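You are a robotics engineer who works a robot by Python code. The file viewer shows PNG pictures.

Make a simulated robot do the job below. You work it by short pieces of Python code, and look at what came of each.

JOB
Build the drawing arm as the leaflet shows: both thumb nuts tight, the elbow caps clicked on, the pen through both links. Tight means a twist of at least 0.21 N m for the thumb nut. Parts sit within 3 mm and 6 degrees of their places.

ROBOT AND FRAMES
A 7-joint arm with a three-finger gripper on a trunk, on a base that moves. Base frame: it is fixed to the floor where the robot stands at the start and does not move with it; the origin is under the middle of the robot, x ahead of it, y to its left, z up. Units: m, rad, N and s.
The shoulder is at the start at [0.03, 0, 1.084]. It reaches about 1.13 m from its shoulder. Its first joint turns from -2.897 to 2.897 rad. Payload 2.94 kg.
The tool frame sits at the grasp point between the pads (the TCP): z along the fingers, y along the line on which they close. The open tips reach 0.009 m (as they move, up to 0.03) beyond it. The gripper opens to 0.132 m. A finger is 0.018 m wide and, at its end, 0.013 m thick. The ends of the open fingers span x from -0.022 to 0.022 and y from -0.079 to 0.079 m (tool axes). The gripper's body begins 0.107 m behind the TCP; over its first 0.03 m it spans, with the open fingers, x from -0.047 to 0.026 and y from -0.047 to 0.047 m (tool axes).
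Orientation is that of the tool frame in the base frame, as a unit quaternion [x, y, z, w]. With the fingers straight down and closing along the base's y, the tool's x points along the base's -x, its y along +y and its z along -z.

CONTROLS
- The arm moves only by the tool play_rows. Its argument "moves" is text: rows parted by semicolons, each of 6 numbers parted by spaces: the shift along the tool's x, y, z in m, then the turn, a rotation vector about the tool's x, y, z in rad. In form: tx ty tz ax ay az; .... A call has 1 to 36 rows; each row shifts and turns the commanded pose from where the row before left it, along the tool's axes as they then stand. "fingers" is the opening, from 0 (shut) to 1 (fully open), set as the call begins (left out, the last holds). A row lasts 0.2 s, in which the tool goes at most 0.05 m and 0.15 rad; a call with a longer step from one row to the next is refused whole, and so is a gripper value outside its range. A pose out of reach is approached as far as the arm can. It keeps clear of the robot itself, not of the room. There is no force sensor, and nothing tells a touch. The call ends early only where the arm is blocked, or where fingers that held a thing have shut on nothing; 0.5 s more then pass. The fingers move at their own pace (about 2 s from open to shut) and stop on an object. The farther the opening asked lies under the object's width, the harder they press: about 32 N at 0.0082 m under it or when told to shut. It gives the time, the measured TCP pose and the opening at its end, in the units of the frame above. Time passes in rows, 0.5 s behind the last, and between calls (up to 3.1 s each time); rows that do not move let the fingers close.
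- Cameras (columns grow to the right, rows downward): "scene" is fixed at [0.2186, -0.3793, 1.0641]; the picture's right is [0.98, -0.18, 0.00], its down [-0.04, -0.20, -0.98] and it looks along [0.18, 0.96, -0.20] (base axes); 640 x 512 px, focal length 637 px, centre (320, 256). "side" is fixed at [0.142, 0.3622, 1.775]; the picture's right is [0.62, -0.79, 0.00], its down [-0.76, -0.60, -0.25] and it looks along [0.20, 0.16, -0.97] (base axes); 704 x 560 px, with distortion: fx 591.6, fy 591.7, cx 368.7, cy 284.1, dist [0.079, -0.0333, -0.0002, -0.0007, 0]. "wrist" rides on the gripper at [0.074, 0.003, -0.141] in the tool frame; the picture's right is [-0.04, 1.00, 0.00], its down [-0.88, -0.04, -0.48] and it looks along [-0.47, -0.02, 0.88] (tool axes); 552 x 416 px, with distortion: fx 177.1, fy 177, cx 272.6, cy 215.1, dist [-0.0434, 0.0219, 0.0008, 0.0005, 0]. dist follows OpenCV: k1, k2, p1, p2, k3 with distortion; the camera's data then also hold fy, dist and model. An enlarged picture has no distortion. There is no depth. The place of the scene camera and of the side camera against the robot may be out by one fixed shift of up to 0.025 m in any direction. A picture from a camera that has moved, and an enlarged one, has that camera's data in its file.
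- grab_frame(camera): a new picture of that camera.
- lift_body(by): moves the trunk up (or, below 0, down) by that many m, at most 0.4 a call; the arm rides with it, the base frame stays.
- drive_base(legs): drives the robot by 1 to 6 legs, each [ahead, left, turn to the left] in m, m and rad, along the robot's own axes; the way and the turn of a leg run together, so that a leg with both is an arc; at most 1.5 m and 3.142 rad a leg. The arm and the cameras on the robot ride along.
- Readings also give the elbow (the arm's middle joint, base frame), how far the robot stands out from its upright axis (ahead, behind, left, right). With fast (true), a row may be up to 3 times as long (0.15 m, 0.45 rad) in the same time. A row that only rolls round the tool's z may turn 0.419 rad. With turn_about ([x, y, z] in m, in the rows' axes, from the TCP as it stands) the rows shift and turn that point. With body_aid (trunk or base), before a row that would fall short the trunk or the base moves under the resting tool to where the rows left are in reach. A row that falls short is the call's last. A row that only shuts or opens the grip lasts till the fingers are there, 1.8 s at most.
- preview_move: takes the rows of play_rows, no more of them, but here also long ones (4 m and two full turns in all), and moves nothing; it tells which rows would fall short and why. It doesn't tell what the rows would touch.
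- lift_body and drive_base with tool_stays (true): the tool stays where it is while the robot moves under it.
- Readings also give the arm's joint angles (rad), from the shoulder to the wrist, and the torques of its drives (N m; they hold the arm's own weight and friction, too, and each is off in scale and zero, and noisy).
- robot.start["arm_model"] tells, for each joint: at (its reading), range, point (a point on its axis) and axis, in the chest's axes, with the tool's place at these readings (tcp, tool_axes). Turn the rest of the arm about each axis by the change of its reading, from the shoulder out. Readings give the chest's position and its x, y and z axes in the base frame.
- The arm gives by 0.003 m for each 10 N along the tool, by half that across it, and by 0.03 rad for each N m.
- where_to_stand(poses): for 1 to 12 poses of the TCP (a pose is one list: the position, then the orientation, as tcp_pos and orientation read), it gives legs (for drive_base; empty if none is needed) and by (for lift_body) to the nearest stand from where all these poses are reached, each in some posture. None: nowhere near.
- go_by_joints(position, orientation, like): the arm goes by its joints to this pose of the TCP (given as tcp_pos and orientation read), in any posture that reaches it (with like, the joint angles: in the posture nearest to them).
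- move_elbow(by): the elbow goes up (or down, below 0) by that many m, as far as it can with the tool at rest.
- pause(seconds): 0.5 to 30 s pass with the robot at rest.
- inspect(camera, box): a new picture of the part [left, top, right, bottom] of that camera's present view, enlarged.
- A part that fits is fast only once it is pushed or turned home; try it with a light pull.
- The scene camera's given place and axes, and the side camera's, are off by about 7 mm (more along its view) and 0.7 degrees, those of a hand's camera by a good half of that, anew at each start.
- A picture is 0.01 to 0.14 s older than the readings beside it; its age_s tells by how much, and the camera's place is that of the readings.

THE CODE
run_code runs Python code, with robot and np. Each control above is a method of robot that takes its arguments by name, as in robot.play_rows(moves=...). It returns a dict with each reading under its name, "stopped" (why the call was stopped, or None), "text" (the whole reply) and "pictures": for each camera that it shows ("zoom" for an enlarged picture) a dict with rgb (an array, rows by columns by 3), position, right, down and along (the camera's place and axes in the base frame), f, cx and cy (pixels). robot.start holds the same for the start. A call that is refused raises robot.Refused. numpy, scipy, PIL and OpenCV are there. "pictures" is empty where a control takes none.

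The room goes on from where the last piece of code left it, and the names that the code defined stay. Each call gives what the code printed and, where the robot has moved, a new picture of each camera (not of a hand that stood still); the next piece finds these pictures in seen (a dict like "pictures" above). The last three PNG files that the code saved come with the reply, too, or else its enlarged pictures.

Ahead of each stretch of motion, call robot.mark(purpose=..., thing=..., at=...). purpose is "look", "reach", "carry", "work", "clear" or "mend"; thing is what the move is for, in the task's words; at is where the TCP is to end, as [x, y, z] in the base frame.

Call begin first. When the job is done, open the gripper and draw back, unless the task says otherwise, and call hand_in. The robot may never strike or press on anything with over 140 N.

Request:
begin()

```text
The code runs in /workdir/runs/start0.
t: 0.0
tcp_pos: [0.0517, 0.4043, 1.0596]
orientation: [0.001, 1.0, 0.0, 0.0]
gripper_width: 0.1321
joint angles: [-1.518, -0.281, 0.497, 1.899, 0.0, 1.025, 1.518]
joint torques: [-0.3, -13.19, -17.52, -13.65, 0.04, 0.02, -0.1]
elbow: [0.0311, 0.0269, 1.5076]
trunk travel left (down, up): [-0.148, 0.392]
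robot x, y, heading: [0.0, 0.0025, -0.003]
stands out: [0.27, 0.27, 0.493, 0.27]
chest position: [0.0008, 0.0035, 1.0838]
chest axes: [[1.0, 0.0, -0.0006], [0.0, 1.0, -0.003], [0.0006, 0.003, 1.0]]
at 0 s; pictures: scene, wrist, side
```

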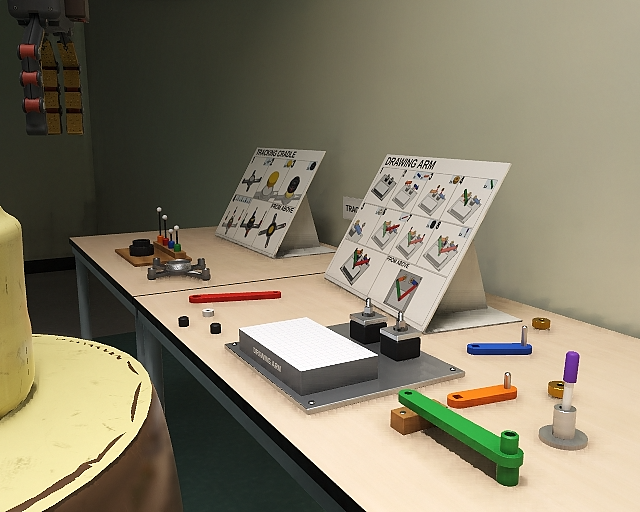

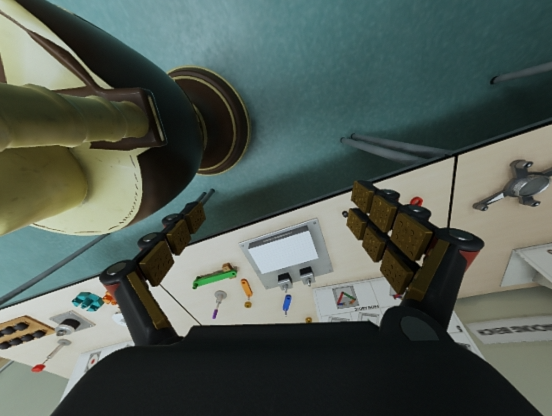

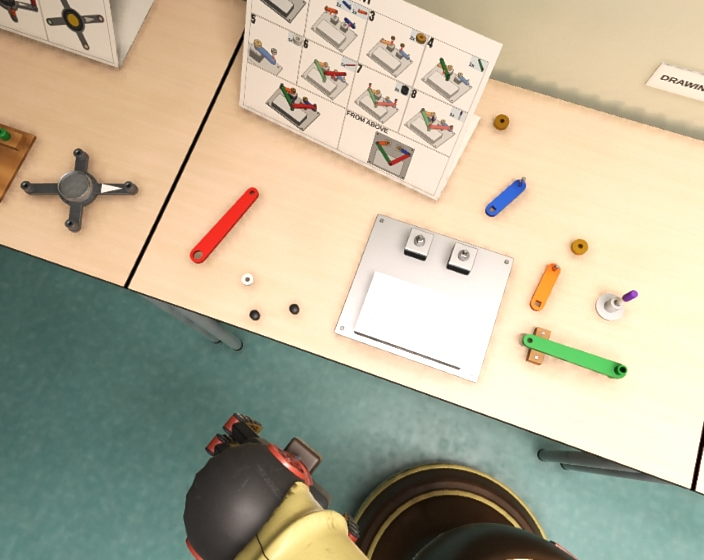

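```python
from PIL import Image
import cv2, json
print(robot.start.keys())
for k,v in robot.start.items():
    if k not in('pictures',): print(k,v)
for c,p in robot.start['pictures'].items():
    print(c,{k:v for k,v in p.items() if k!='rgb'})
def insp(cam,box,name=None):
    r=robot.inspect(camera=cam,box=box)
    p=r['pictures']['zoom']
    if name: Image.fromarray(p['rgb']).save(name)
    return p
p=insp('scene',[320,145,520,340],'a.png')
print({k:v for k,v in p.items() if k!='rgb'},p['rgb'].shape)
p=insp('side',[230,0,510,210],'b.png')
```

```text
dict_keys(['stopped', 'text', 't', 'tcp_pos', 'orientation', 'gripper_width', 'joint angles', 'joint torques', 'elbow', 'trunk travel left (down, up)', 'robot x, y, heading', 'stands out', 'chest position', 'chest axes', 'pictures', 'arm_model'])
stopped None
text t: 0.0
tcp_pos: [0.0517, 0.4043, 1.0596]
orientation: [0.001, 1.0, 0.0, 0.0]
gripper_width: 0.1321
joint angles: [-1.518, -0.281, 0.497, 1.899, 0.0, 1.025, 1.518]
joint torques: [-0.3, -13.19, -17.52, -13.65, 0.04, 0.02, -0.1]
elbow: [0.0311, 0.0269, 1.5076]
trunk travel left (down, up): [-0.148, 0.392]
robot x, y, heading: [0.0, 0.0025, -0.003]
stands out: [0.27, 0.27, 0.493, 0.27]
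chest position: [0.0008, 0.0035, 1.0838]
chest axes: [[1.0, 0.0, -0.0006], [0.0, 1.0, -0.003], [0.0006, 0.003, 1.0]]
t 0.0
tcp_pos [0.0517, 0.4043, 1.0596]
orientation [0.001, 1.0, 0.0, 0.0]
gripper_width 0.1321
joint angles [-1.518, -0.281, 0.497, 1.899, 0.0, 1.025, 1.518]
joint torques [-0.3, -13.19, -17.52, -13.65, 0.04, 0.02, -0.1]
elbow [0.0311, 0.0269, 1.5076]
trunk travel left (down, up) [-0.148, 0.392]
robot x, y, heading [0.0, 0.0025, -0.003]
stands out [0.27, 0.27, 0.493, 0.27]
chest position [0.0008, 0.0035, 1.0838]
chest axes [[1.0, 0.0, -0.0006], [0.0, 1.0, -0.003], [0.0006, 0.003, 1.0]]
arm_model {'at': [-1.51879, -0.2817, 0.49794, 1.89839, 0.00017, 1.02503, 1.51879], 'range': [[-2.86234, 2.86234], [-1.46608, 2.05949], [-0.45379, 1.65806], [0.03491, 2.56563], [-2.86234, 2.86234], [-2.00713, 2.00713], [-3.00197, 3.00197]], 'point': [[0.0294, -0.0027, -0.1769], [0.0293, -0.0033, 0.0011], [0.0259, -0.066, 0.2157], [0.0304, 0.0218, 0.4254], [0.0374, 0.1563, 0.3931], [0.05, 0.3966, 0.2485], [0.05, 0.397, 0.1785]], 'axis': [[0.0006, 0.003, -1.0], [-0.9987, 0.0519, -0.0005], [-0.9987, 0.0519, -0.0005], [-0.9987, 0.0519, -0.0005], [0.0447, 0.8561, -0.5148], [-0.9986, 0.052, -0.0004], [0.0006, 0.0049, -1.0]], 'slides': [False, False, False, False, False, False, False], 'tcp': [0.0501, 0.3979, -0.0195], 'tool_axes': [[-1.0, 0.0, -0.0006], [0.0, 1.0, 0.0049], [0.0006, 0.0049, -1.0]]}
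scene {'position': array([ 0.2186, -0.3793,  1.0641]), 'right': array([ 0.9837, -0.1797,  0.    ]), 'down': array([-0.0365, -0.2   , -0.9791]), 'along': array([ 0.1759,  0.9632, -0.2033]), 'f': 637.1, 'cx': 320.0, 'cy': 256.0, 'age_s': 0.017}
wrist {'position': array([-0.025 ,  0.4077,  1.2022]), 'right': array([4.210e-02, 9.991e-01, 2.000e-04]), 'down': array([ 0.8787, -0.0372,  0.476 ]), 'along': array([ 0.4756, -0.0199, -0.8795]), 'f': 177.1, 'cx': 272.6, 'cy': 215.1, 'fy': 177.0, 'dist': array([-0.0434,  0.0219,  0.0008,  0.0005,  0.    ]), 'model': 'radial', 'age_s': 0.047}
side {'position': array([0.142 , 0.3622, 1.775 ]), 'right': array([ 0.6177, -0.7864,  0.    ]), 'down': array([-0.7607, -0.5975, -0.2536]), 'along': array([ 0.1995,  0.1567, -0.9673]), 'f': 591.6, 'cx': 368.7, 'cy': 284.1, 'fy': 591.7, 'dist': array([ 0.079 , -0.0333, -0.0002, -0.0007,  0.    ]), 'model': 'radial', 'age_s': 0.04}
{'position': array([ 0.2186, -0.3793,  1.0641]), 'right': array([ 0.9837, -0.1797,  0.    ]), 'down': array([-0.0365, -0.2   , -0.9791]), 'along': array([ 0.1759,  0.9632, -0.2033]), 'f': 1672.7, 'cx': 57.4, 'cy': 291.4, 'age_s': 0.017} (512, 640, 3)
at 0 s; pictures: a.png, b.png
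```

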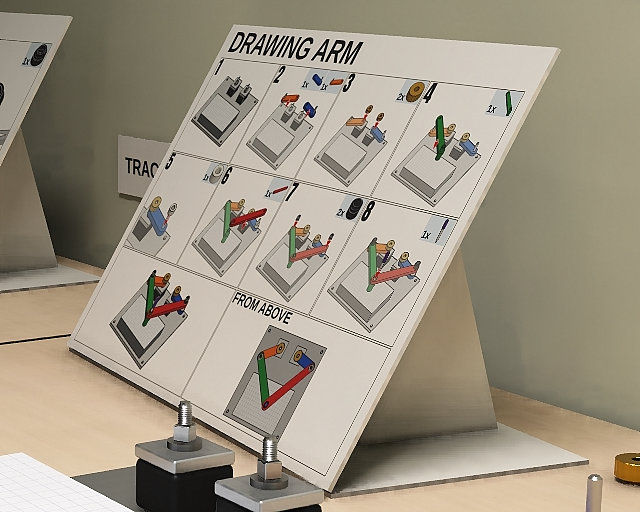

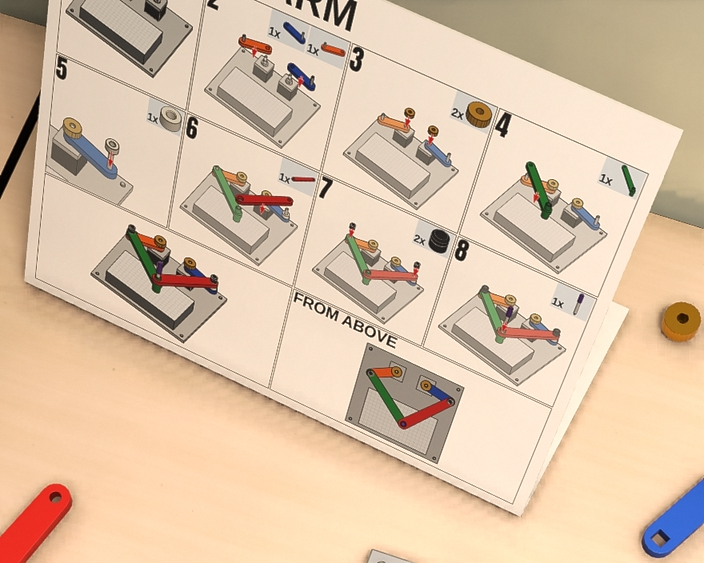

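```python
p=insp('side',[305,0,375,56],'a.png')
p=insp('side',[358,125,428,181],'b.png')
p=insp('side',[258,75,328,131],'c.png')
```

```text
at 0 s; pictures: a.png, b.png, c.png
```

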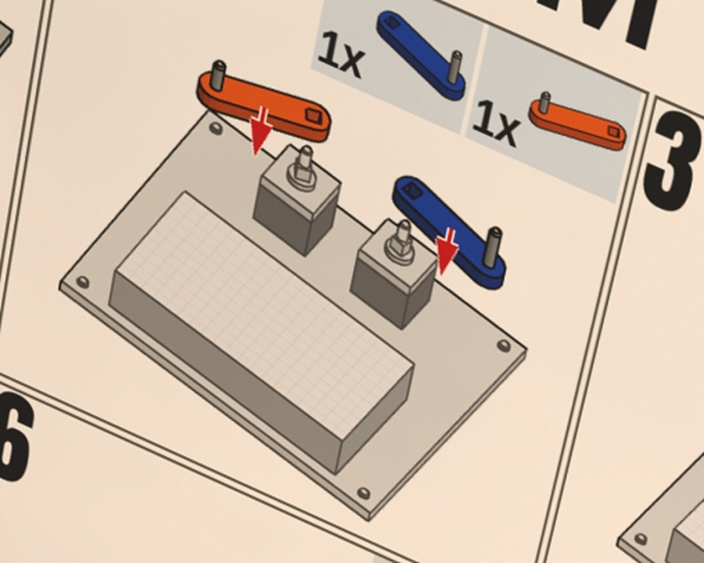

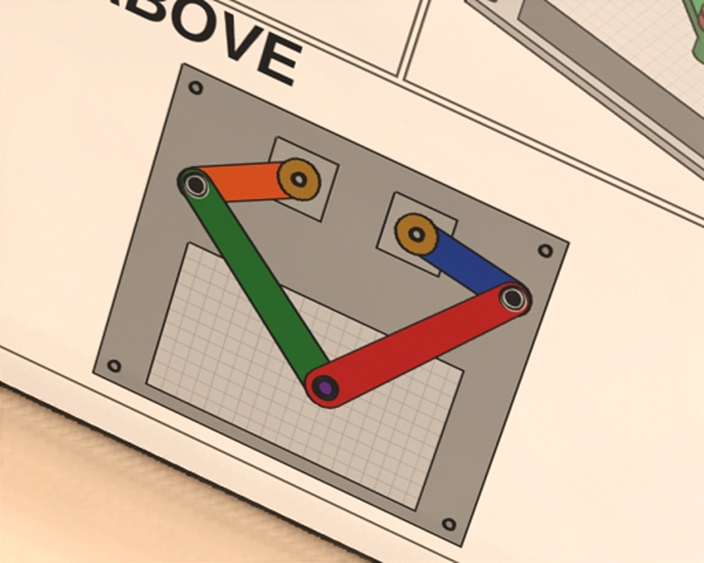

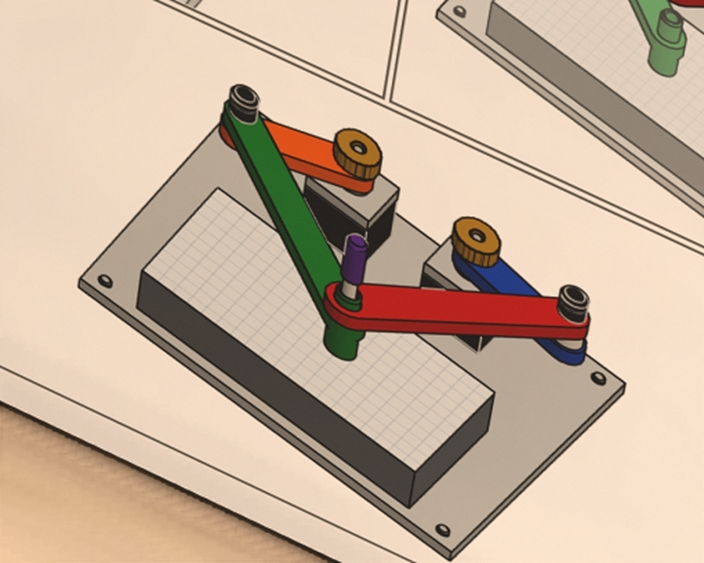

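```python
p=insp('side',[360,25,430,81],'a.png')
p=insp('side',[418,45,493,105],'b.png')
p=insp('side',[240,22,310,78],'c.png')
```

```text
at 0 s; pictures: a.png, b.png, c.png
```

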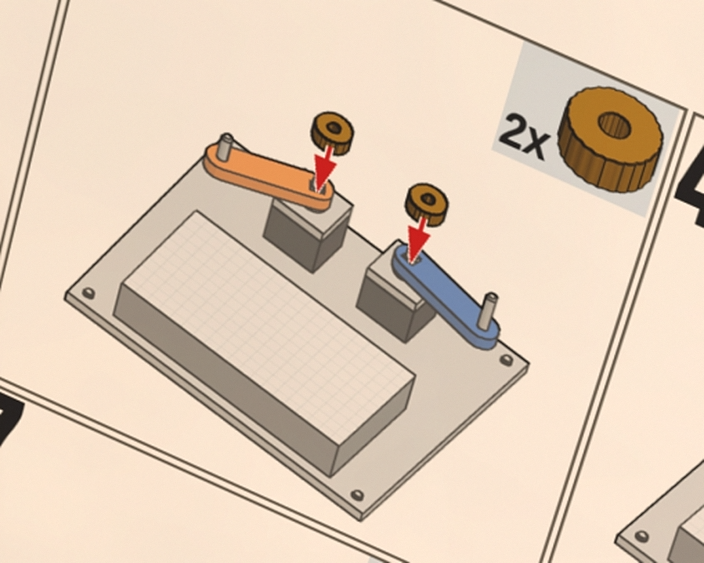

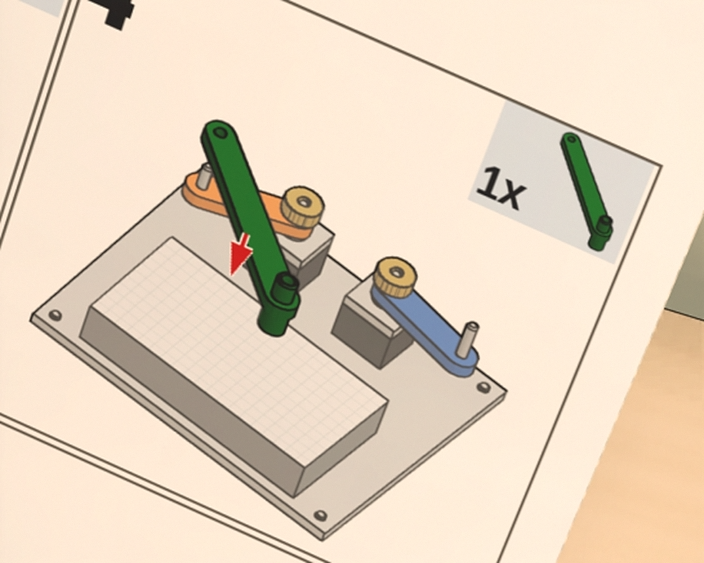

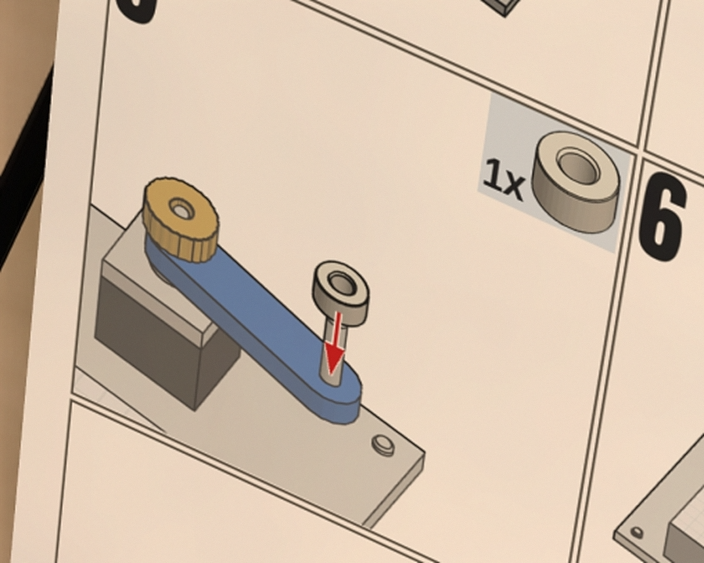

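```python
p=insp('side',[295,48,365,104],'a.png')
p=insp('side',[348,72,418,128],'b.png')
p=insp('side',[398,97,468,153],'c.png')
```

```text
at 0 s; pictures: a.png, b.png, c.png
```

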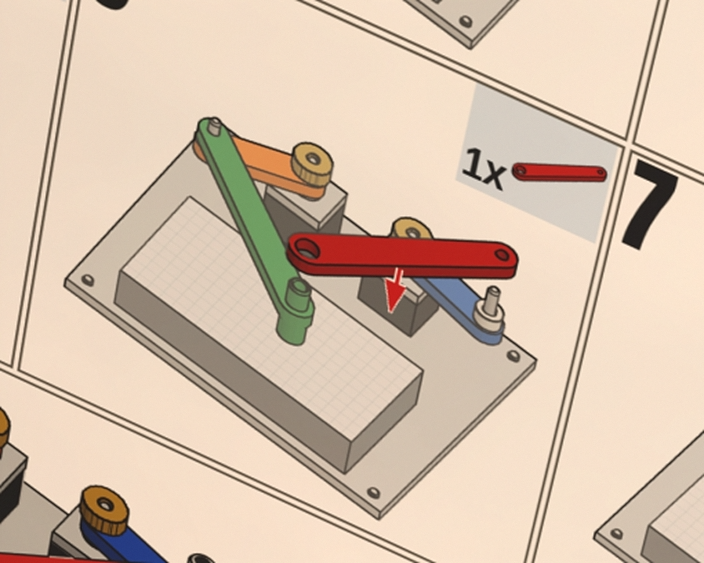

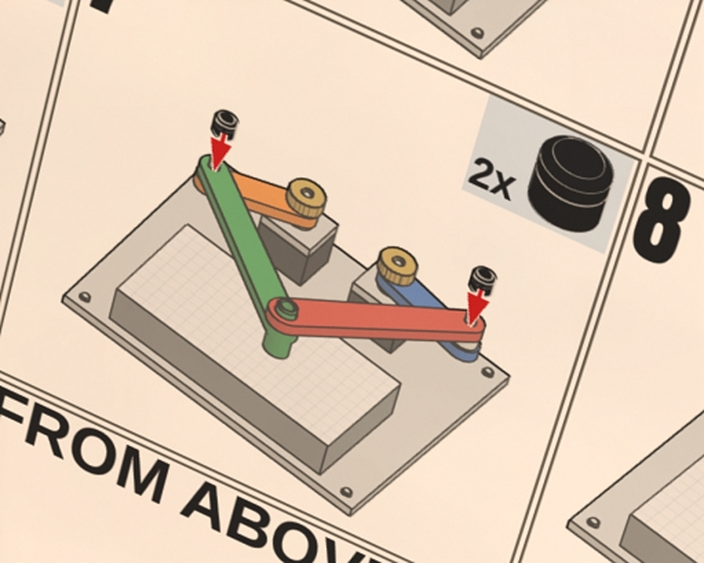

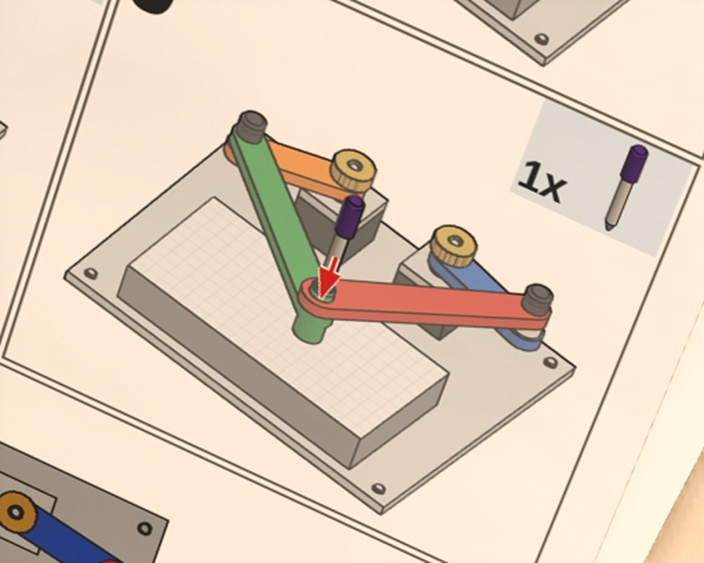

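```python
Z={}
Z['s_base']=insp('side',[325,205,535,385],'a.png')
Z['s_mot']=insp('side',[390,205,490,285],'b.png')
Z['c_mot']=insp('scene',[335,285,435,365],'c.png')
```

```text
at 0 s; pictures: a.png, b.png, c.png
```

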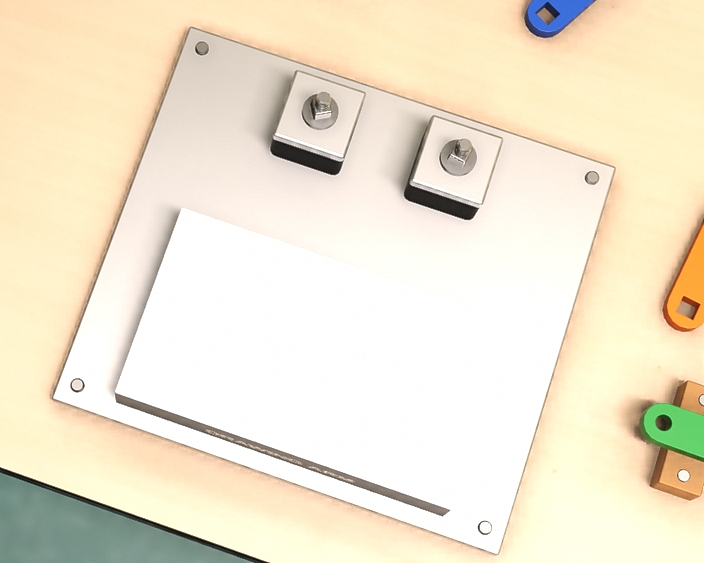

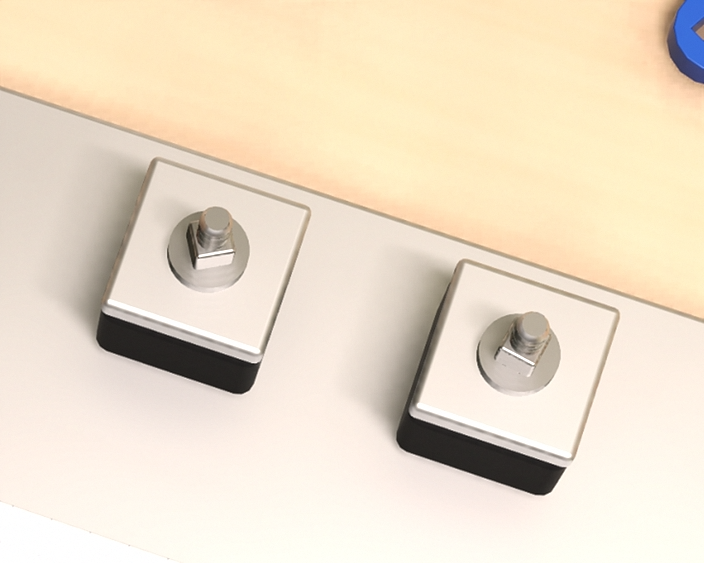

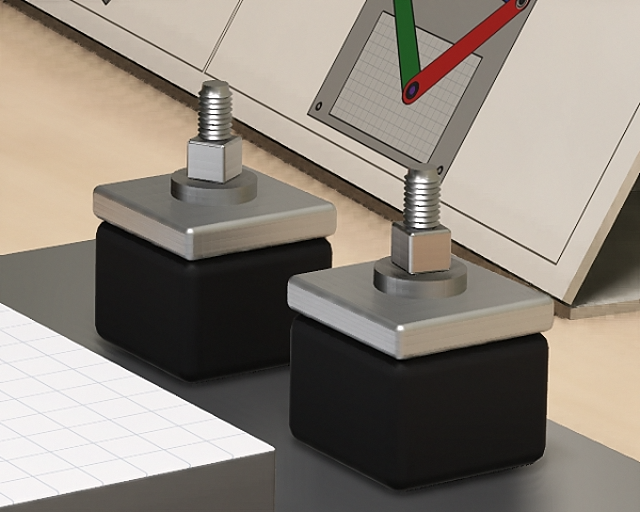

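```python
Z['s_r']=insp('side',[500,230,660,390],'a.png')
Z['c_r']=insp('scene',[380,310,610,494],'b.png')
Z['c_base']=insp('scene',[215,240,475,448],'c.png')
```

```text
at 0 s; pictures: a.png, b.png, c.png
```

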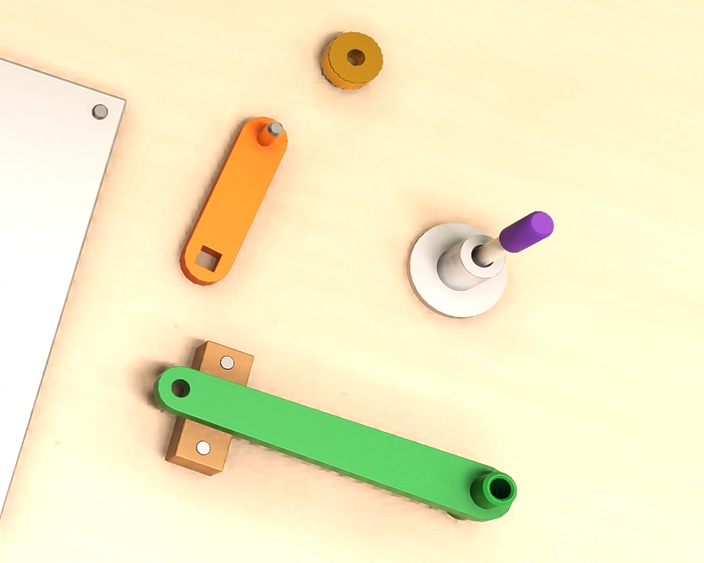

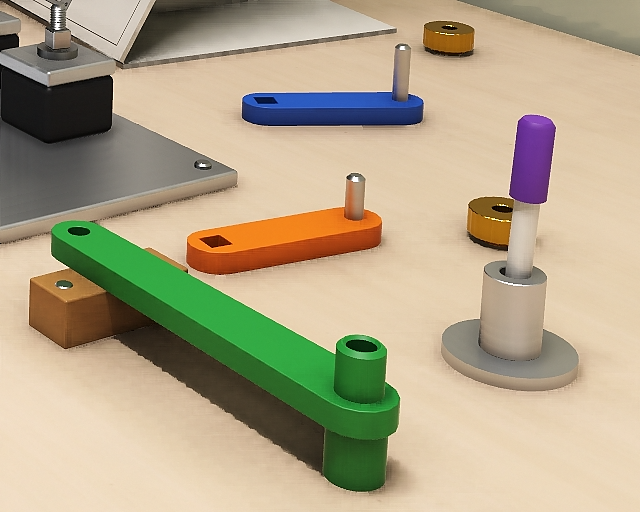

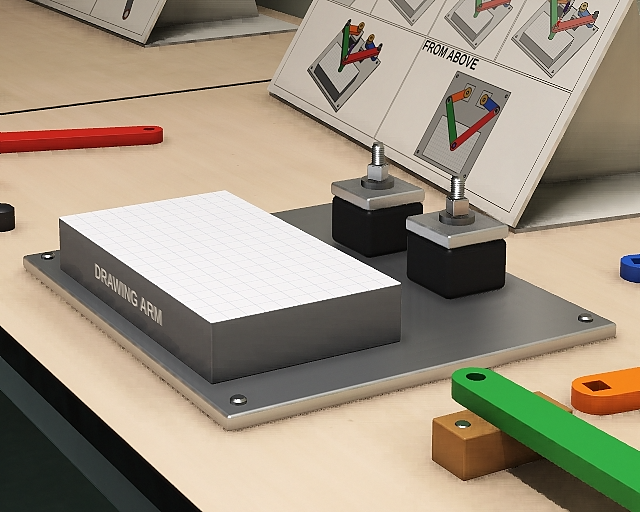

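```python
Z['s_l']=insp('side',[165,175,335,330],'a.png')
Z['c_l']=insp('scene',[170,260,290,356],'b.png')
Z['c_g']=insp('scene',[0,0,180,144],'c.png')
```

```text
at 0 s; pictures: a.png, b.png, c.png
```

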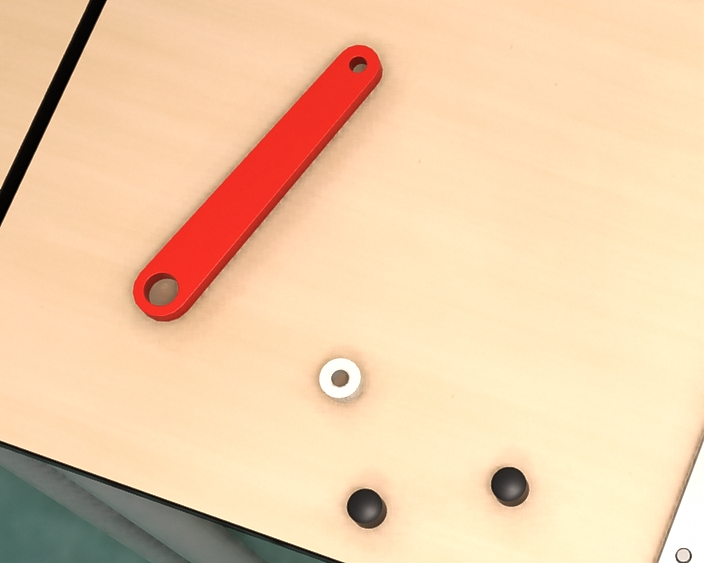

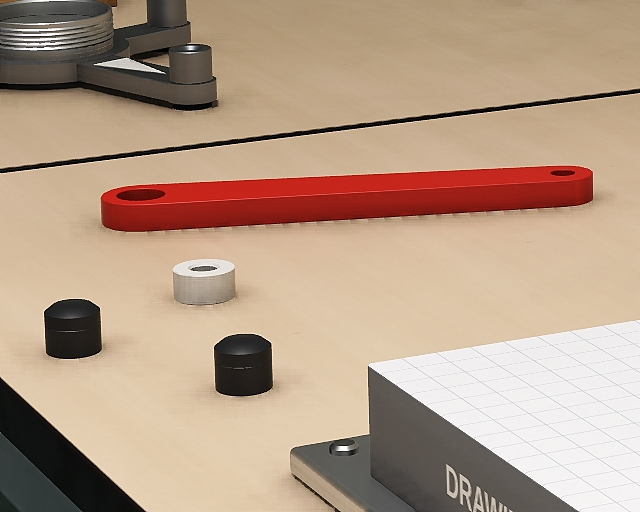

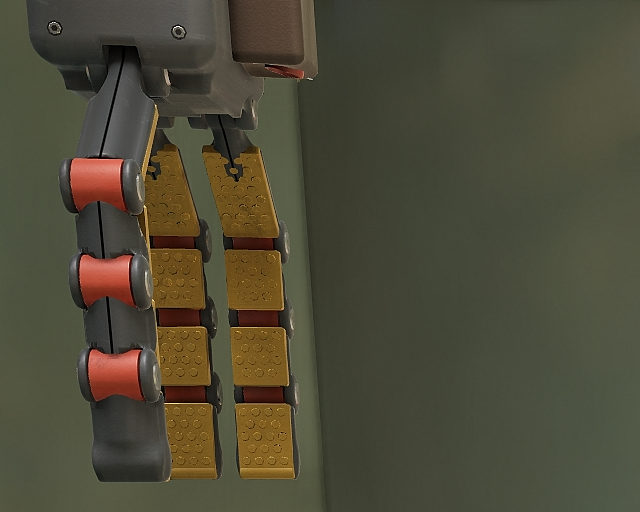

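```python
from scipy.spatial.transform import Rotation as Rot
from scipy.optimize import least_squares
r=robot.inspect(camera='wrist',box=[230,210,350,300]); print(r.keys()); print(r['text'])
Z['w0_base']=insp('wrist',[230,210,350,300],'a.png')
Z['w0_r']=insp('wrist',[185,240,305,330],'b.png')
Z['w0_f']=insp('wrist',[90,120,490,400],'c.png')
print({k:v for k,v in Z['w0_base'].items() if k!='rgb'},Z['w0_base']['rgb'].shape)
print({k:v for k,v in Z['s_base'].items() if k!='rgb'},Z['s_base']['rgb'].shape)
```

```text
dict_keys(['stopped', 'text', '4.54 times; it has an f, cx and cy of its own', 'pictures'])
4.54 times; it has an f, cx and cy of its own
{'position': array([-0.025 ,  0.4077,  1.2022]), 'right': array([4.210e-02, 9.991e-01, 2.000e-04]), 'down': array([ 0.8787, -0.0372,  0.476 ]), 'along': array([ 0.4756, -0.0199, -0.8795]), 'f': 804.7, 'cx': 195.7, 'cy': 24.6, 'age_s': 0.047} (417, 552, 3)
{'position': array([0.142 , 0.3622, 1.775 ]), 'right': array([ 0.6177, -0.7864,  0.    ]), 'down': array([-0.7607, -0.5975, -0.2536]), 'along': array([ 0.1995,  0.1567, -0.9673]), 'f': 1855.4, 'cx': 160.9, 'cy': 247.5, 'age_s': 0.04} (563, 704, 3)
at 0 s; pictures: a.png, b.png, c.png
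```

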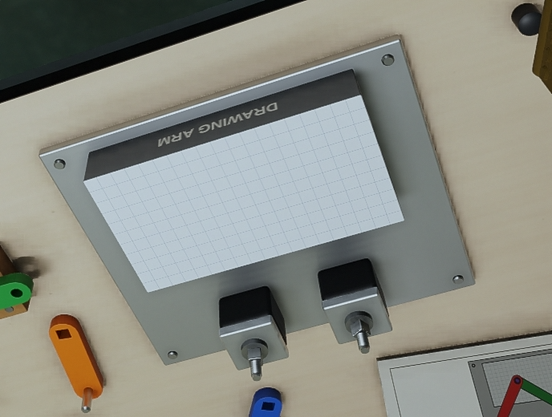

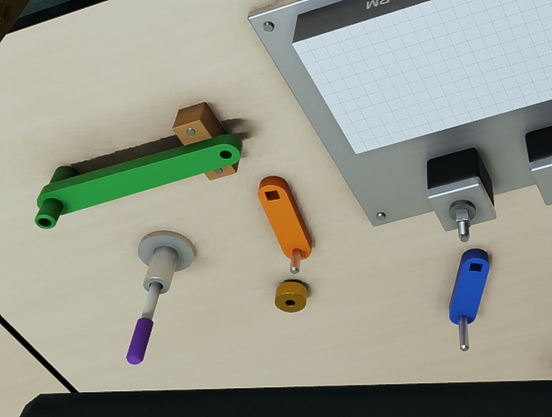

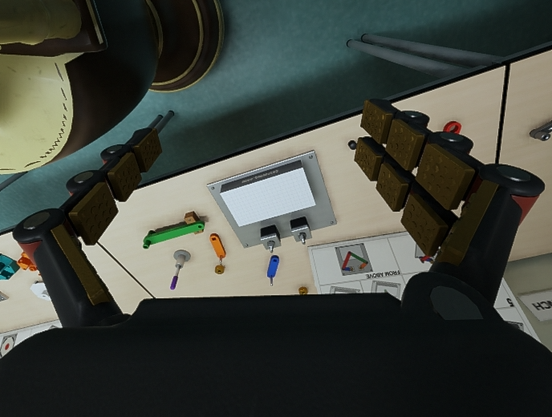

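```python
lib=r'''
import numpy as np, cv2
from PIL import Image
from scipy.spatial.transform import Rotation as Rot
from scipy.optimize import least_squares
def camR(p):
    R=np.array([p['right'],p['down'],p['along']],float).T
    u,s,vt=np.linalg.svd(R); return u@vt
def proj(C,R,p,X):
    Y=(np.atleast_2d(X)-C)@R
    return np.c_[p['f']*Y[:,0]/Y[:,2]+p['cx'],p['f']*Y[:,1]/Y[:,2]+p['cy']]
'''
exec(lib)
obs0={
's_base':dict(sBL=(202,48),sBR=(592,177),sFL=(77.5,385),sFR=(485,527),shL=(323.5,98.5),shR=(463.5,146),pBL=(181,208),pFL=(115.5,393.5),pFR=(450,510)),
'c_base':dict(sFL=(47.5,254),sFR=(238,398),sBR=(586,316.5),shL=(378,143.5),shR=(458,177),pFL=(59,217.5),pBL=(225,191),pBR=(400.5,282),pFR=(212,323),gh=(476,376.5)),
'w0_base':dict(sFL=(388,60.5),sFR=(59.5,164),sBR=(172.5,354.5),sBL=(458,279),pFR=(83.5,181),pFL=(361,96),pBL=(404,220),pBR=(148,292.5),shR=(257,377),shL=(364.5,350)),
's_r':dict(gh=(180,388),gb=(500.5,489),op=(275.5,129),nA=(356,57.5),pen=(542,223),osq=(208.5,259)),
'c_r':dict(gh=(78.5,231),gb=(361,345),op=(355.5,175),nA=(502,208),pen=(536,118),osq=(215,241),bsq=(266,100),bp=(402.5,45),nB=(449,27)),
'w0_r':dict(gh=(226,155),gb=(45,222),op=(294.5,270.5),nA=(290,302),pen=(135,359),osq=(273,195),bsq=(475,267.5),bp=(464.5,348)),
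's_l':dict(rbig=(161.5,289.5),rsm=(358,64.5),sp=(340,378),cA=(365,507),cB=(509,485)),
'c_l':dict(rbig=(141,194.5),rsm=(562.5,173),sp=(204,268),cA=(72,303),cB=(243,339),sFL=(343,444)),
}
def camname(k): return {'s':'side','c':'scene','w':'wrist'}[k[0]]
names=sorted({n for o in obs0.values() for n in o if sum(n in oo for oo in obs0.values())>1})
def tri(rays):
    A=np.zeros((3,3));b=np.zeros(3)
    for C,d in rays:
        d=d/np.linalg.norm(d);M=np.eye(3)-np.outer(d,d);A+=M;b+=M@C
    return np.linalg.solve(A,b)
def ray0(p,uv): return p['position'],camR(p)@np.array([(uv[0]-p['cx'])/p['f'],(uv[1]-p['cy'])/p['f'],1])
X0=np.array([tri([ray0(Z[k],o[n]) for k,o in obs0.items() if n in o]) for n in names])
def res(x):
    cp={'scene':x[0:6],'side':x[6:12],'wrist':x[12:18]};sh=x[18:21];X=x[21:].reshape(-1,3)
    r=[]
    for k,o in obs0.items():
        c=camname(k);p=Z[k];R=camR(p)@Rot.from_rotvec(cp[c][3:]).as_matrix();C=p['position']+cp[c][:3]+(sh if c!='wrist' else 0)
        for n,uv in o.items():
            if n in names: r+=list(proj(C,R,p,X[names.index(n)])[0]-uv)
    r+=list(x[0:3]/.006)+list(x[3:6]/.008)+list(x[6:9]/.006)+list(x[9:12]/.008)+list(x[12:15]/.003)+list(x[15:18]/.005)+list(sh/.012)
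    return np.array(r)
s=least_squares(res,np.r_[np.zeros(21),X0.ravel()],x_scale=0.01)
np.set_printoptions(precision=4,suppress=True,linewidth=160)
print(s.x[:21].reshape(-1,3)); print(np.std(s.fun[:-21]),np.abs(s.fun[:-21]).max())
P0=dict(zip(names,s.x[21:].reshape(-1,3)))
for n in names: print(n,P0[n])
for a,b in [('sFL','sFR'),('sBL','sBR'),('sFL','sBL'),('sFR','sBR'),('shL','shR'),('gh','gb'),('rbig','rsm'),('osq','op'),('bsq','bp'),('pFL','pFR'),('pFL','pBL')]:
    d=(P0[b]-P0[a])[:2];print(a,b,np.linalg.norm(d).round(4),np.degrees(np.arctan2(d[1],d[0])).round(2))
x_first=s.x.copy()
```

```text
[[-0.0015 -0.0021  0.0011]
 [ 0.01    0.0024  0.0065]
 [ 0.0001  0.0026 -0.0019]
 [-0.0028 -0.004  -0.0022]
 [ 0.0003 -0.0001  0.0002]
 [-0.0035 -0.0018 -0.0022]
 [-0.0055  0.002  -0.0029]]
0.32662624021485304 0.9030711909322235
bp [0.6604 0.4312 0.7842]
bsq [0.5917 0.4423 0.7557]
cA [0.1739 0.653  0.7629]
cB [0.2248 0.6061 0.7624]
gb [0.4764 0.114  0.7921]
gh [0.4281 0.2558 0.7758]
nA [0.6278 0.2797 0.7593]
op [0.5647 0.292  0.7746]
osq [0.4961 0.2793 0.7556]
pBL [0.3592 0.5327 0.7857]
pBR [0.4202 0.3539 0.7863]
pFL [0.256  0.4968 0.7867]
pFR [0.3173 0.3186 0.7857]
pen [0.574  0.1769 0.8403]
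rbig [0.1941 0.8052 0.757 ]
rsm [0.3439 0.8081 0.7562]
sBL [0.4502 0.5885 0.7535]
sBR [0.5257 0.3653 0.7551]
sFL [0.2498 0.5197 0.757 ]
sFR [0.3263 0.2971 0.7562]
shL [0.4481 0.505  0.818 ]
shR [0.474  0.4298 0.8171]
sp [0.2147 0.7065 0.7567]
sFL sFR 0.2354 -71.04
sBL sBR 0.2356 -71.31
sFL sBL 0.2119 18.93
sFR sBR 0.2108 18.88
shL shR 0.0795 -71.02
gh gb 0.1498 -71.17
rbig rsm 0.1498 1.09
osq op 0.0697 10.46
bsq bp 0.0696 -9.2
pFL pFR 0.1884 -71.02
pFL pBL 0.1093 19.21
at 0 s; pictures: none, as the robot has not moved
```

```python
src=np.array([(195.5,87.5),(545,250.5),(114,366),(449,524)],np.float32)
dst=np.array([P0[n][:2] for n in('sBL','sBR','sFL','sFR')],np.float32)
H=cv2.getPerspectiveTransform(src,dst)
q=cv2.perspectiveTransform(np.array([[(299,179.5),(417,234),(196.5,184.5),(513,298.5),(325,387.5)]],np.float32),H)[0]
print(q)
for a,b in[(0,1),(0,2),(1,3),(2,4),(3,4)]:
    d=q[b]-q[a];print(a,b,np.linalg.norm(d),np.degrees(np.arctan2(d[1],d[0])))
def up(p,box,k=3,name=None):
    im=Image.fromarray(p['rgb']).crop(box); im=im.resize((im.width*k,im.height*k),Image.BICUBIC)
    if name: im.save(name)
    return im
def hcat(ims,name):
    W=sum(i.width for i in ims);Hh=max(i.height for i in ims);o=Image.new('RGB',(W,Hh));x=0
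    for i in ims:o.paste(i,(x,0));x+=i.width
    o.save(name)
hcat([up(Z['s_mot'],(160,195,260,295),5),up(Z['s_mot'],(470,300,570,400),5)],'a.png')
hcat([up(Z['c_mot'],(165,75,265,215),5),up(Z['c_mot'],(370,160,470,300),5)],'b.png')
print(Z['s_mot']['f'],Z['c_mot']['f'])
```

```text
[[0.4486 0.5051]
 [0.4747 0.4296]
 [0.3965 0.5512]
 [0.4847 0.3605]
 [0.3437 0.4108]]
0 1 0.079878025 -70.98758
0 2 0.069610715 138.50719
1 3 0.069789216 -81.73709
2 4 0.15001282 -110.62358
3 4 0.14973477 160.36903
4172.2 4077.2
at 0 s; pictures: a.png, b.png
```

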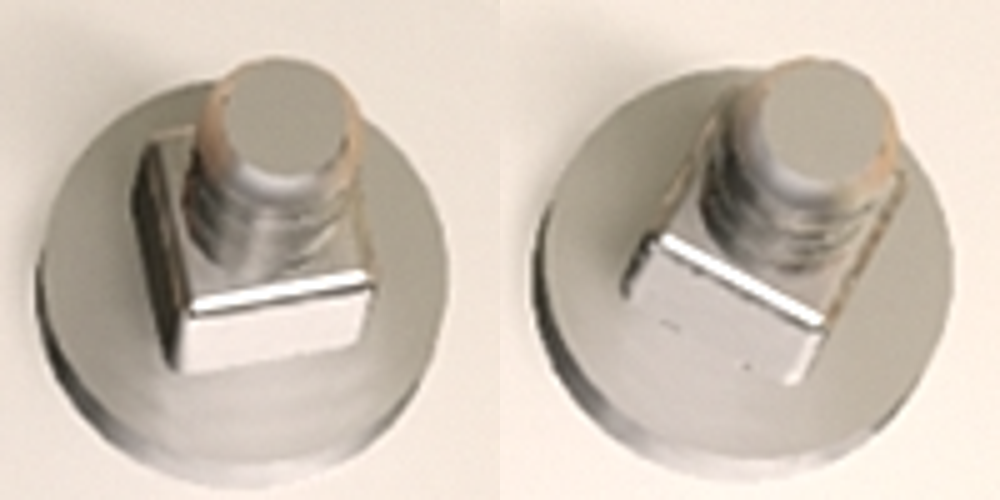

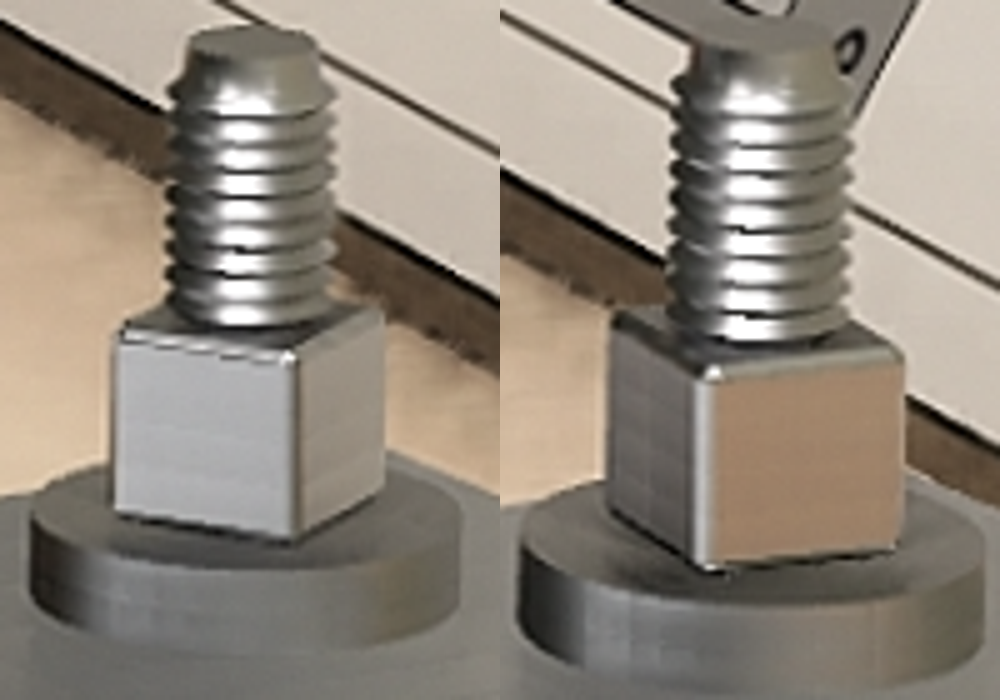

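```python
CP={'scene':x_first[0:6].copy(),'side':x_first[6:12].copy()}
for c in CP: CP[c][:3]+=x_first[18:21]
for k in Z: Z[k]['cam']=camname(k)
def CR(p):
    c=p['cam']
    return p['position']+CP[c][:3],camR(p)@Rot.from_rotvec(CP[c][3:]).as_matrix()
def pj(p,X):
    C,R=CR(p);return proj(C,R,p,X)
def ray(p,uv):
    C,R=CR(p);return C,R@np.array([(uv[0]-p['cx'])/p['f'],(uv[1]-p['cy'])/p['f'],1])
def bp(p,uv,z):
    C,d=ray(p,uv);return C+d*(z-C[2])/d[2]
def zat(p,uv,xy):
    C,d=ray(p,uv);t=((np.array(xy[:2])-C[:2])@d[:2])/(d[:2]@d[:2]);return C+d*t
def ang(d): return np.degrees(np.arctan2(d[1],d[0]))
def rawpix(cam,X,full=None):
    p=dict(full or robot.start['pictures'][cam]);p['cam']=cam
    C,R=CR(p);Y=(np.atleast_2d(X)-C)@R
    K=np.array([[p['f'],0,p['cx']],[0,p.get('fy',p['f']),p['cy']],[0,0,1]])
    return cv2.projectPoints(Y,np.zeros(3),np.zeros(3),K,np.array(p.get('dist',np.zeros(5)),float))[0][0,0]
SZ={'scene':(640,512),'side':(704,560),'wrist':(552,416)}
def zoom(cam,X,k=6,name=None,full=None):
    u,v=rawpix(cam,X,full);W,Hh=SZ[cam];w,h=W/k,Hh/k
    l=min(max(u-w/2,0),W-w);t=min(max(v-h/2,0),Hh-h)
    p=insp(cam,[int(round(l)),int(round(t)),int(round(l+w)),int(round(t+h))],name);p['cam']=cam;return p
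p=Z['s_mot']
for a,b,o in[((190,303),(365,277),(160,195)),((162,243),(325,322),(470,300))]:
    A=bp(p,np.array(a)/5+o,0.803);B=bp(p,np.array(b)/5+o,0.803);print(ang(B-A),np.linalg.norm(B-A))
Z['s_o']=zoom('side',(P0['osq']+P0['op'])/2,9);Z['c_o']=zoom('scene',(P0['osq']+P0['op'])/2,7.5)
Z['s_b']=zoom('side',(P0['bsq']+P0['bp'])/2,9);Z['c_b']=zoom('scene',(P0['bsq']+P0['bp'])/2,7.5)
Z['s_n']=zoom('side',P0['nA'],16);Z['c_n']=zoom('scene',P0['pen']-[0,0,0.045],4.5)
I=lambda p:Image.fromarray(p['rgb'])
hcat([I(Z['s_o']),I(Z['c_o'])],'a.png');hcat([I(Z['s_b']),I(Z['c_b'])],'b.png');hcat([I(Z['s_n']),I(Z['c_n'])],'c.png')
for k in['s_o','c_o','s_b','c_b','s_n','c_n']:print(k,Z[k]['f'],Z[k]['rgb'].shape)
```

```text
-42.86933057310109 0.00866915811828092
-79.09282964077056 0.00871494749086007
s_o 5374.8 (563, 704, 3)
c_o 4727.2 (512, 640, 3)
s_b 5391.9 (563, 704, 3)
c_b 4740.9 (512, 640, 3)
s_n 9264.2 (563, 704, 3)
c_n 2861.2 (512, 640, 3)
at 0 s; pictures: a.png, b.png, c.png
```

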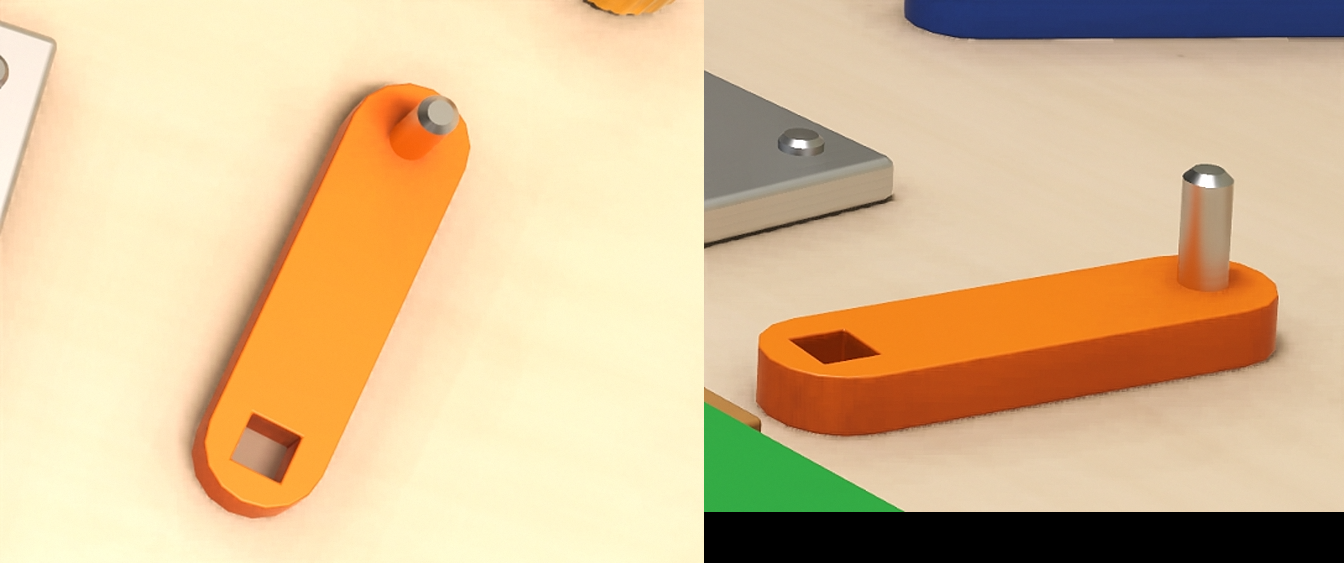

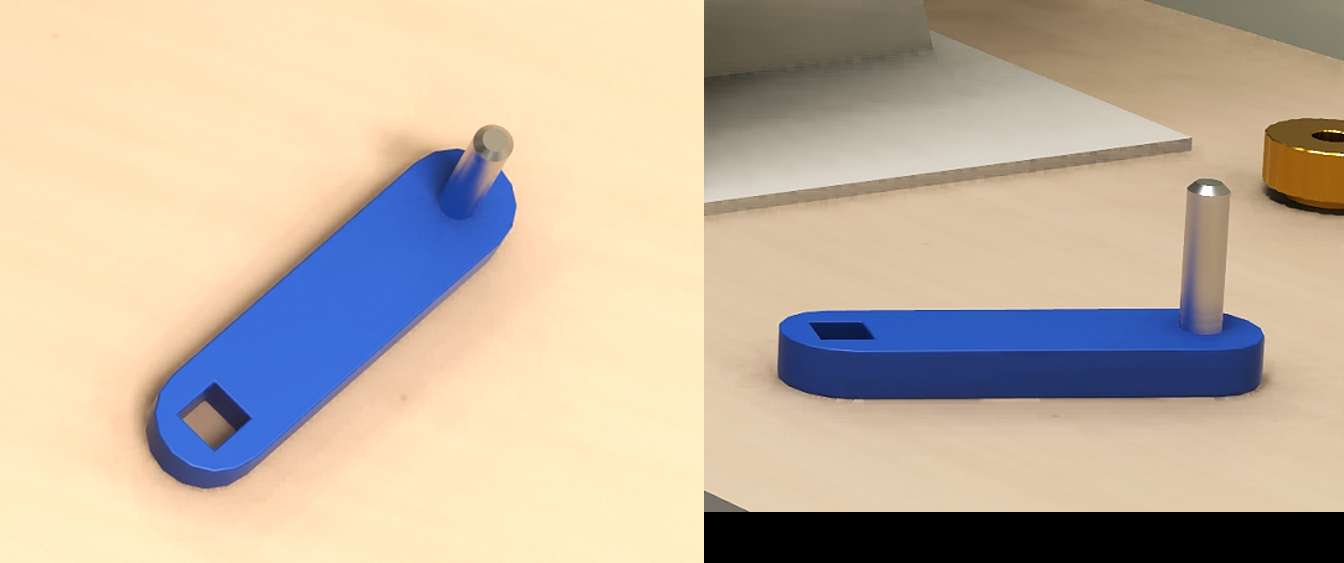

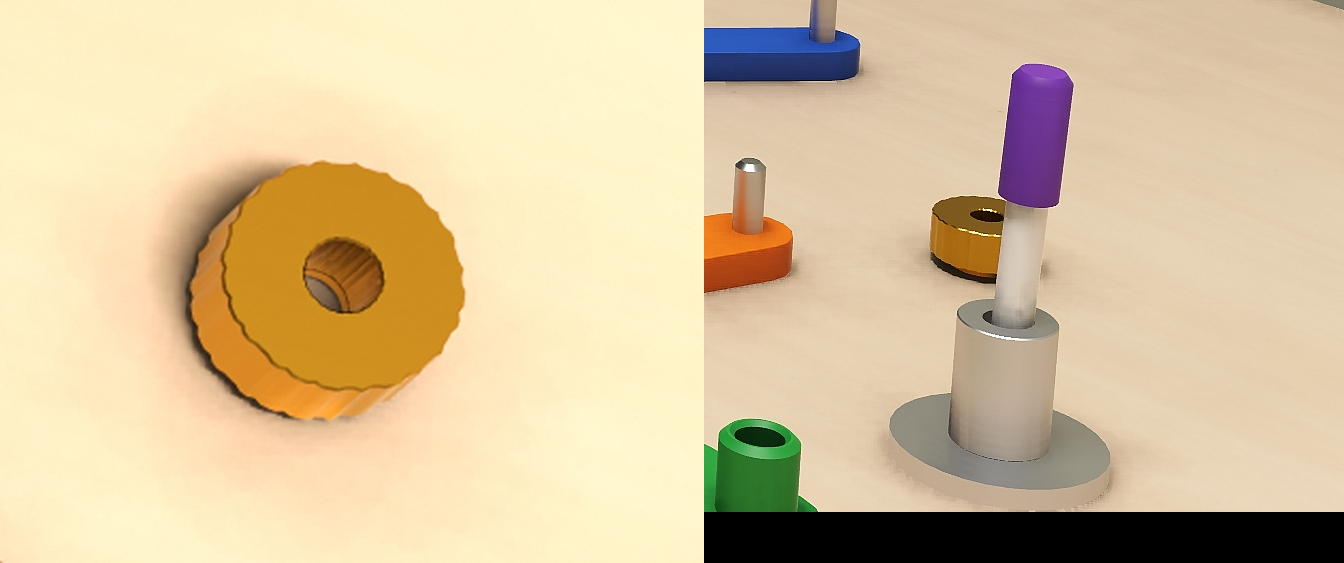

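```python
zt=0.7557
q=[bp(Z['s_o'],u,zt) for u in[(253,413),(302.5,436.5),(280.5,484),(229.5,459.5)]]
print('sq',[np.linalg.norm(q[i]-q[i-1]).round(4) for i in range(4)],np.mean(q,0))
q=[bp(Z['s_b'],u,zt) for u in[(216,381.5),(251.5,417),(213,451),(177,414.5)]]
print('sq',[np.linalg.norm(q[i]-q[i-1]).round(4) for i in range(4)],np.mean(q,0))
def wid(p,a,b,X):
    C,R=CR(p);d=np.linalg.norm(X-C);u=ray(p,a)[1];v=ray(p,b)[1]
    return d*np.arccos(u@v/np.linalg.norm(u)/np.linalg.norm(v))
print('nut d',wid(Z['s_n'],(258,183),(432,365),P0['nA']),'hole',wid(Z['s_n'],(315,246),(373,304),P0['nA']))
print('pin d',wid(Z['c_o'],(1181-704,220),(1232-704,220),P0['op']))
print('crank w',np.linalg.norm(bp(Z['s_o'],(208,432),zt)-bp(Z['s_o'],(318,478),zt)))
print('pen cap',wid(Z['c_n'],(1005-704,130),(1068-704,136),P0['pen']),'shaft',wid(Z['c_n'],(1001-704,255),(1042-704,259),P0['pen']))
for n,uv in[('top',(1043,71)),('capbot',(1029,198)),('holder top',(1008,319))]: print(n,zat(Z['c_n'],(uv[0]-704,uv[1]),P0['pen']))
p=Z['c_mot'];o=np.array((370,160))
print('thread',wid(p,np.array((168,200))/5+o,np.array((352,204))/5+o,P0['shR']))
for n,uv in[('top',(262,32)),('sqtop',(257,335)),('sqbot',(255,528)),('collar bot',(252,622))]: print(n,zat(p,np.array(uv)/5+o,P0['shR']))
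print('boss',wid(Z['c_n'],(718-704,455),(800-704,458),P0['gb']),'hole',wid(Z['c_n'],(734-704,435),(785-704,438),P0['gb']))
p=Z['c_l']
print('red big',wid(p,(116,195),(165.5,194),P0['rbig']),'small',wid(p,(550,173),(575.5,173),P0['rsm']),'spacer',wid(p,(173,280),(235.5,280),P0['sp']),wid(p,(189,268),(218,268),P0['sp']),'cap',wid(p,(214.5,370),(272.5,370),P0['cB']))
P0['nB']=bp(Z['c_r'],(449,27),0.7593);print(P0['nB'])
Z['s_nB']=zoom('side',P0['nB'],9);Z['c_nB']=zoom('scene',P0['nB'],12);hcat([I(Z['s_nB']),I(Z['c_nB'])],'a.png')
def Rdown(yaw):
    # yaw = base heading (deg) of the tool's x axis, fingers down
    a=np.radians(yaw);x=np.array([np.cos(a),np.sin(a),0]);z=np.array([0,0,-1.]);return np.c_[x,np.cross(z,x),z]
def quat(R): return list(Rot.from_matrix(R).as_quat())
poses=[list(P0[n]+[0,0,0.02])+quat(Rdown(200)) for n in['osq','bp','nA','nB','gb','pen','rbig','rsm','cA','shL']]
print(robot.where_to_stand(poses=poses))
S=dict(robot.start['pictures']['scene']);S['cam']='scene'
Z['s_all']=insp('side',[0,0,704,560],'b.png');Z['s_all']['cam']='side'
```

```text
sq [np.float64(0.0106), np.float64(0.0103), np.float64(0.0106), np.float64(0.0107)] [0.4962 0.2793 0.7557]
sq [np.float64(0.0108), np.float64(0.0102), np.float64(0.0109), np.float64(0.0104)] [0.5916 0.4431 0.7557]
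nut d 0.028310383857246345 hole 0.00921166060261741
pin d 0.007929503722707862
crank w 0.022502128650469144
pen cap 0.01317320648899348 shaft 0.008538929968494511
top [0.5742 0.1767 0.8401]
capbot [0.5734 0.1772 0.8096]
holder top [0.5713 0.1786 0.7797]
thread 0.007829529833758495
top [0.4741 0.4297 0.8183]
sqtop [0.4742 0.4297 0.8048]
sqbot [0.4742 0.4297 0.7961]
collar bot [0.4742 0.4297 0.7919]
boss 0.015795689949103252 hole 0.00983299116668507
red big 0.017145351356260607 small 0.0091974031174778 spacer 0.020058386837247012 0.009309239682825933 cap 0.017021209045873738
[0.7441 0.5306 0.7593]
{'stopped': None, 'text': 'legs: [[0.075, 0.225, 0.0]]\nby: 0.0', 'legs': [[0.075, 0.225, 0.0]], 'by': 0.0, 'pictures': {}}
at 0 s; pictures: scene, wrist, side, a.png, b.png
```

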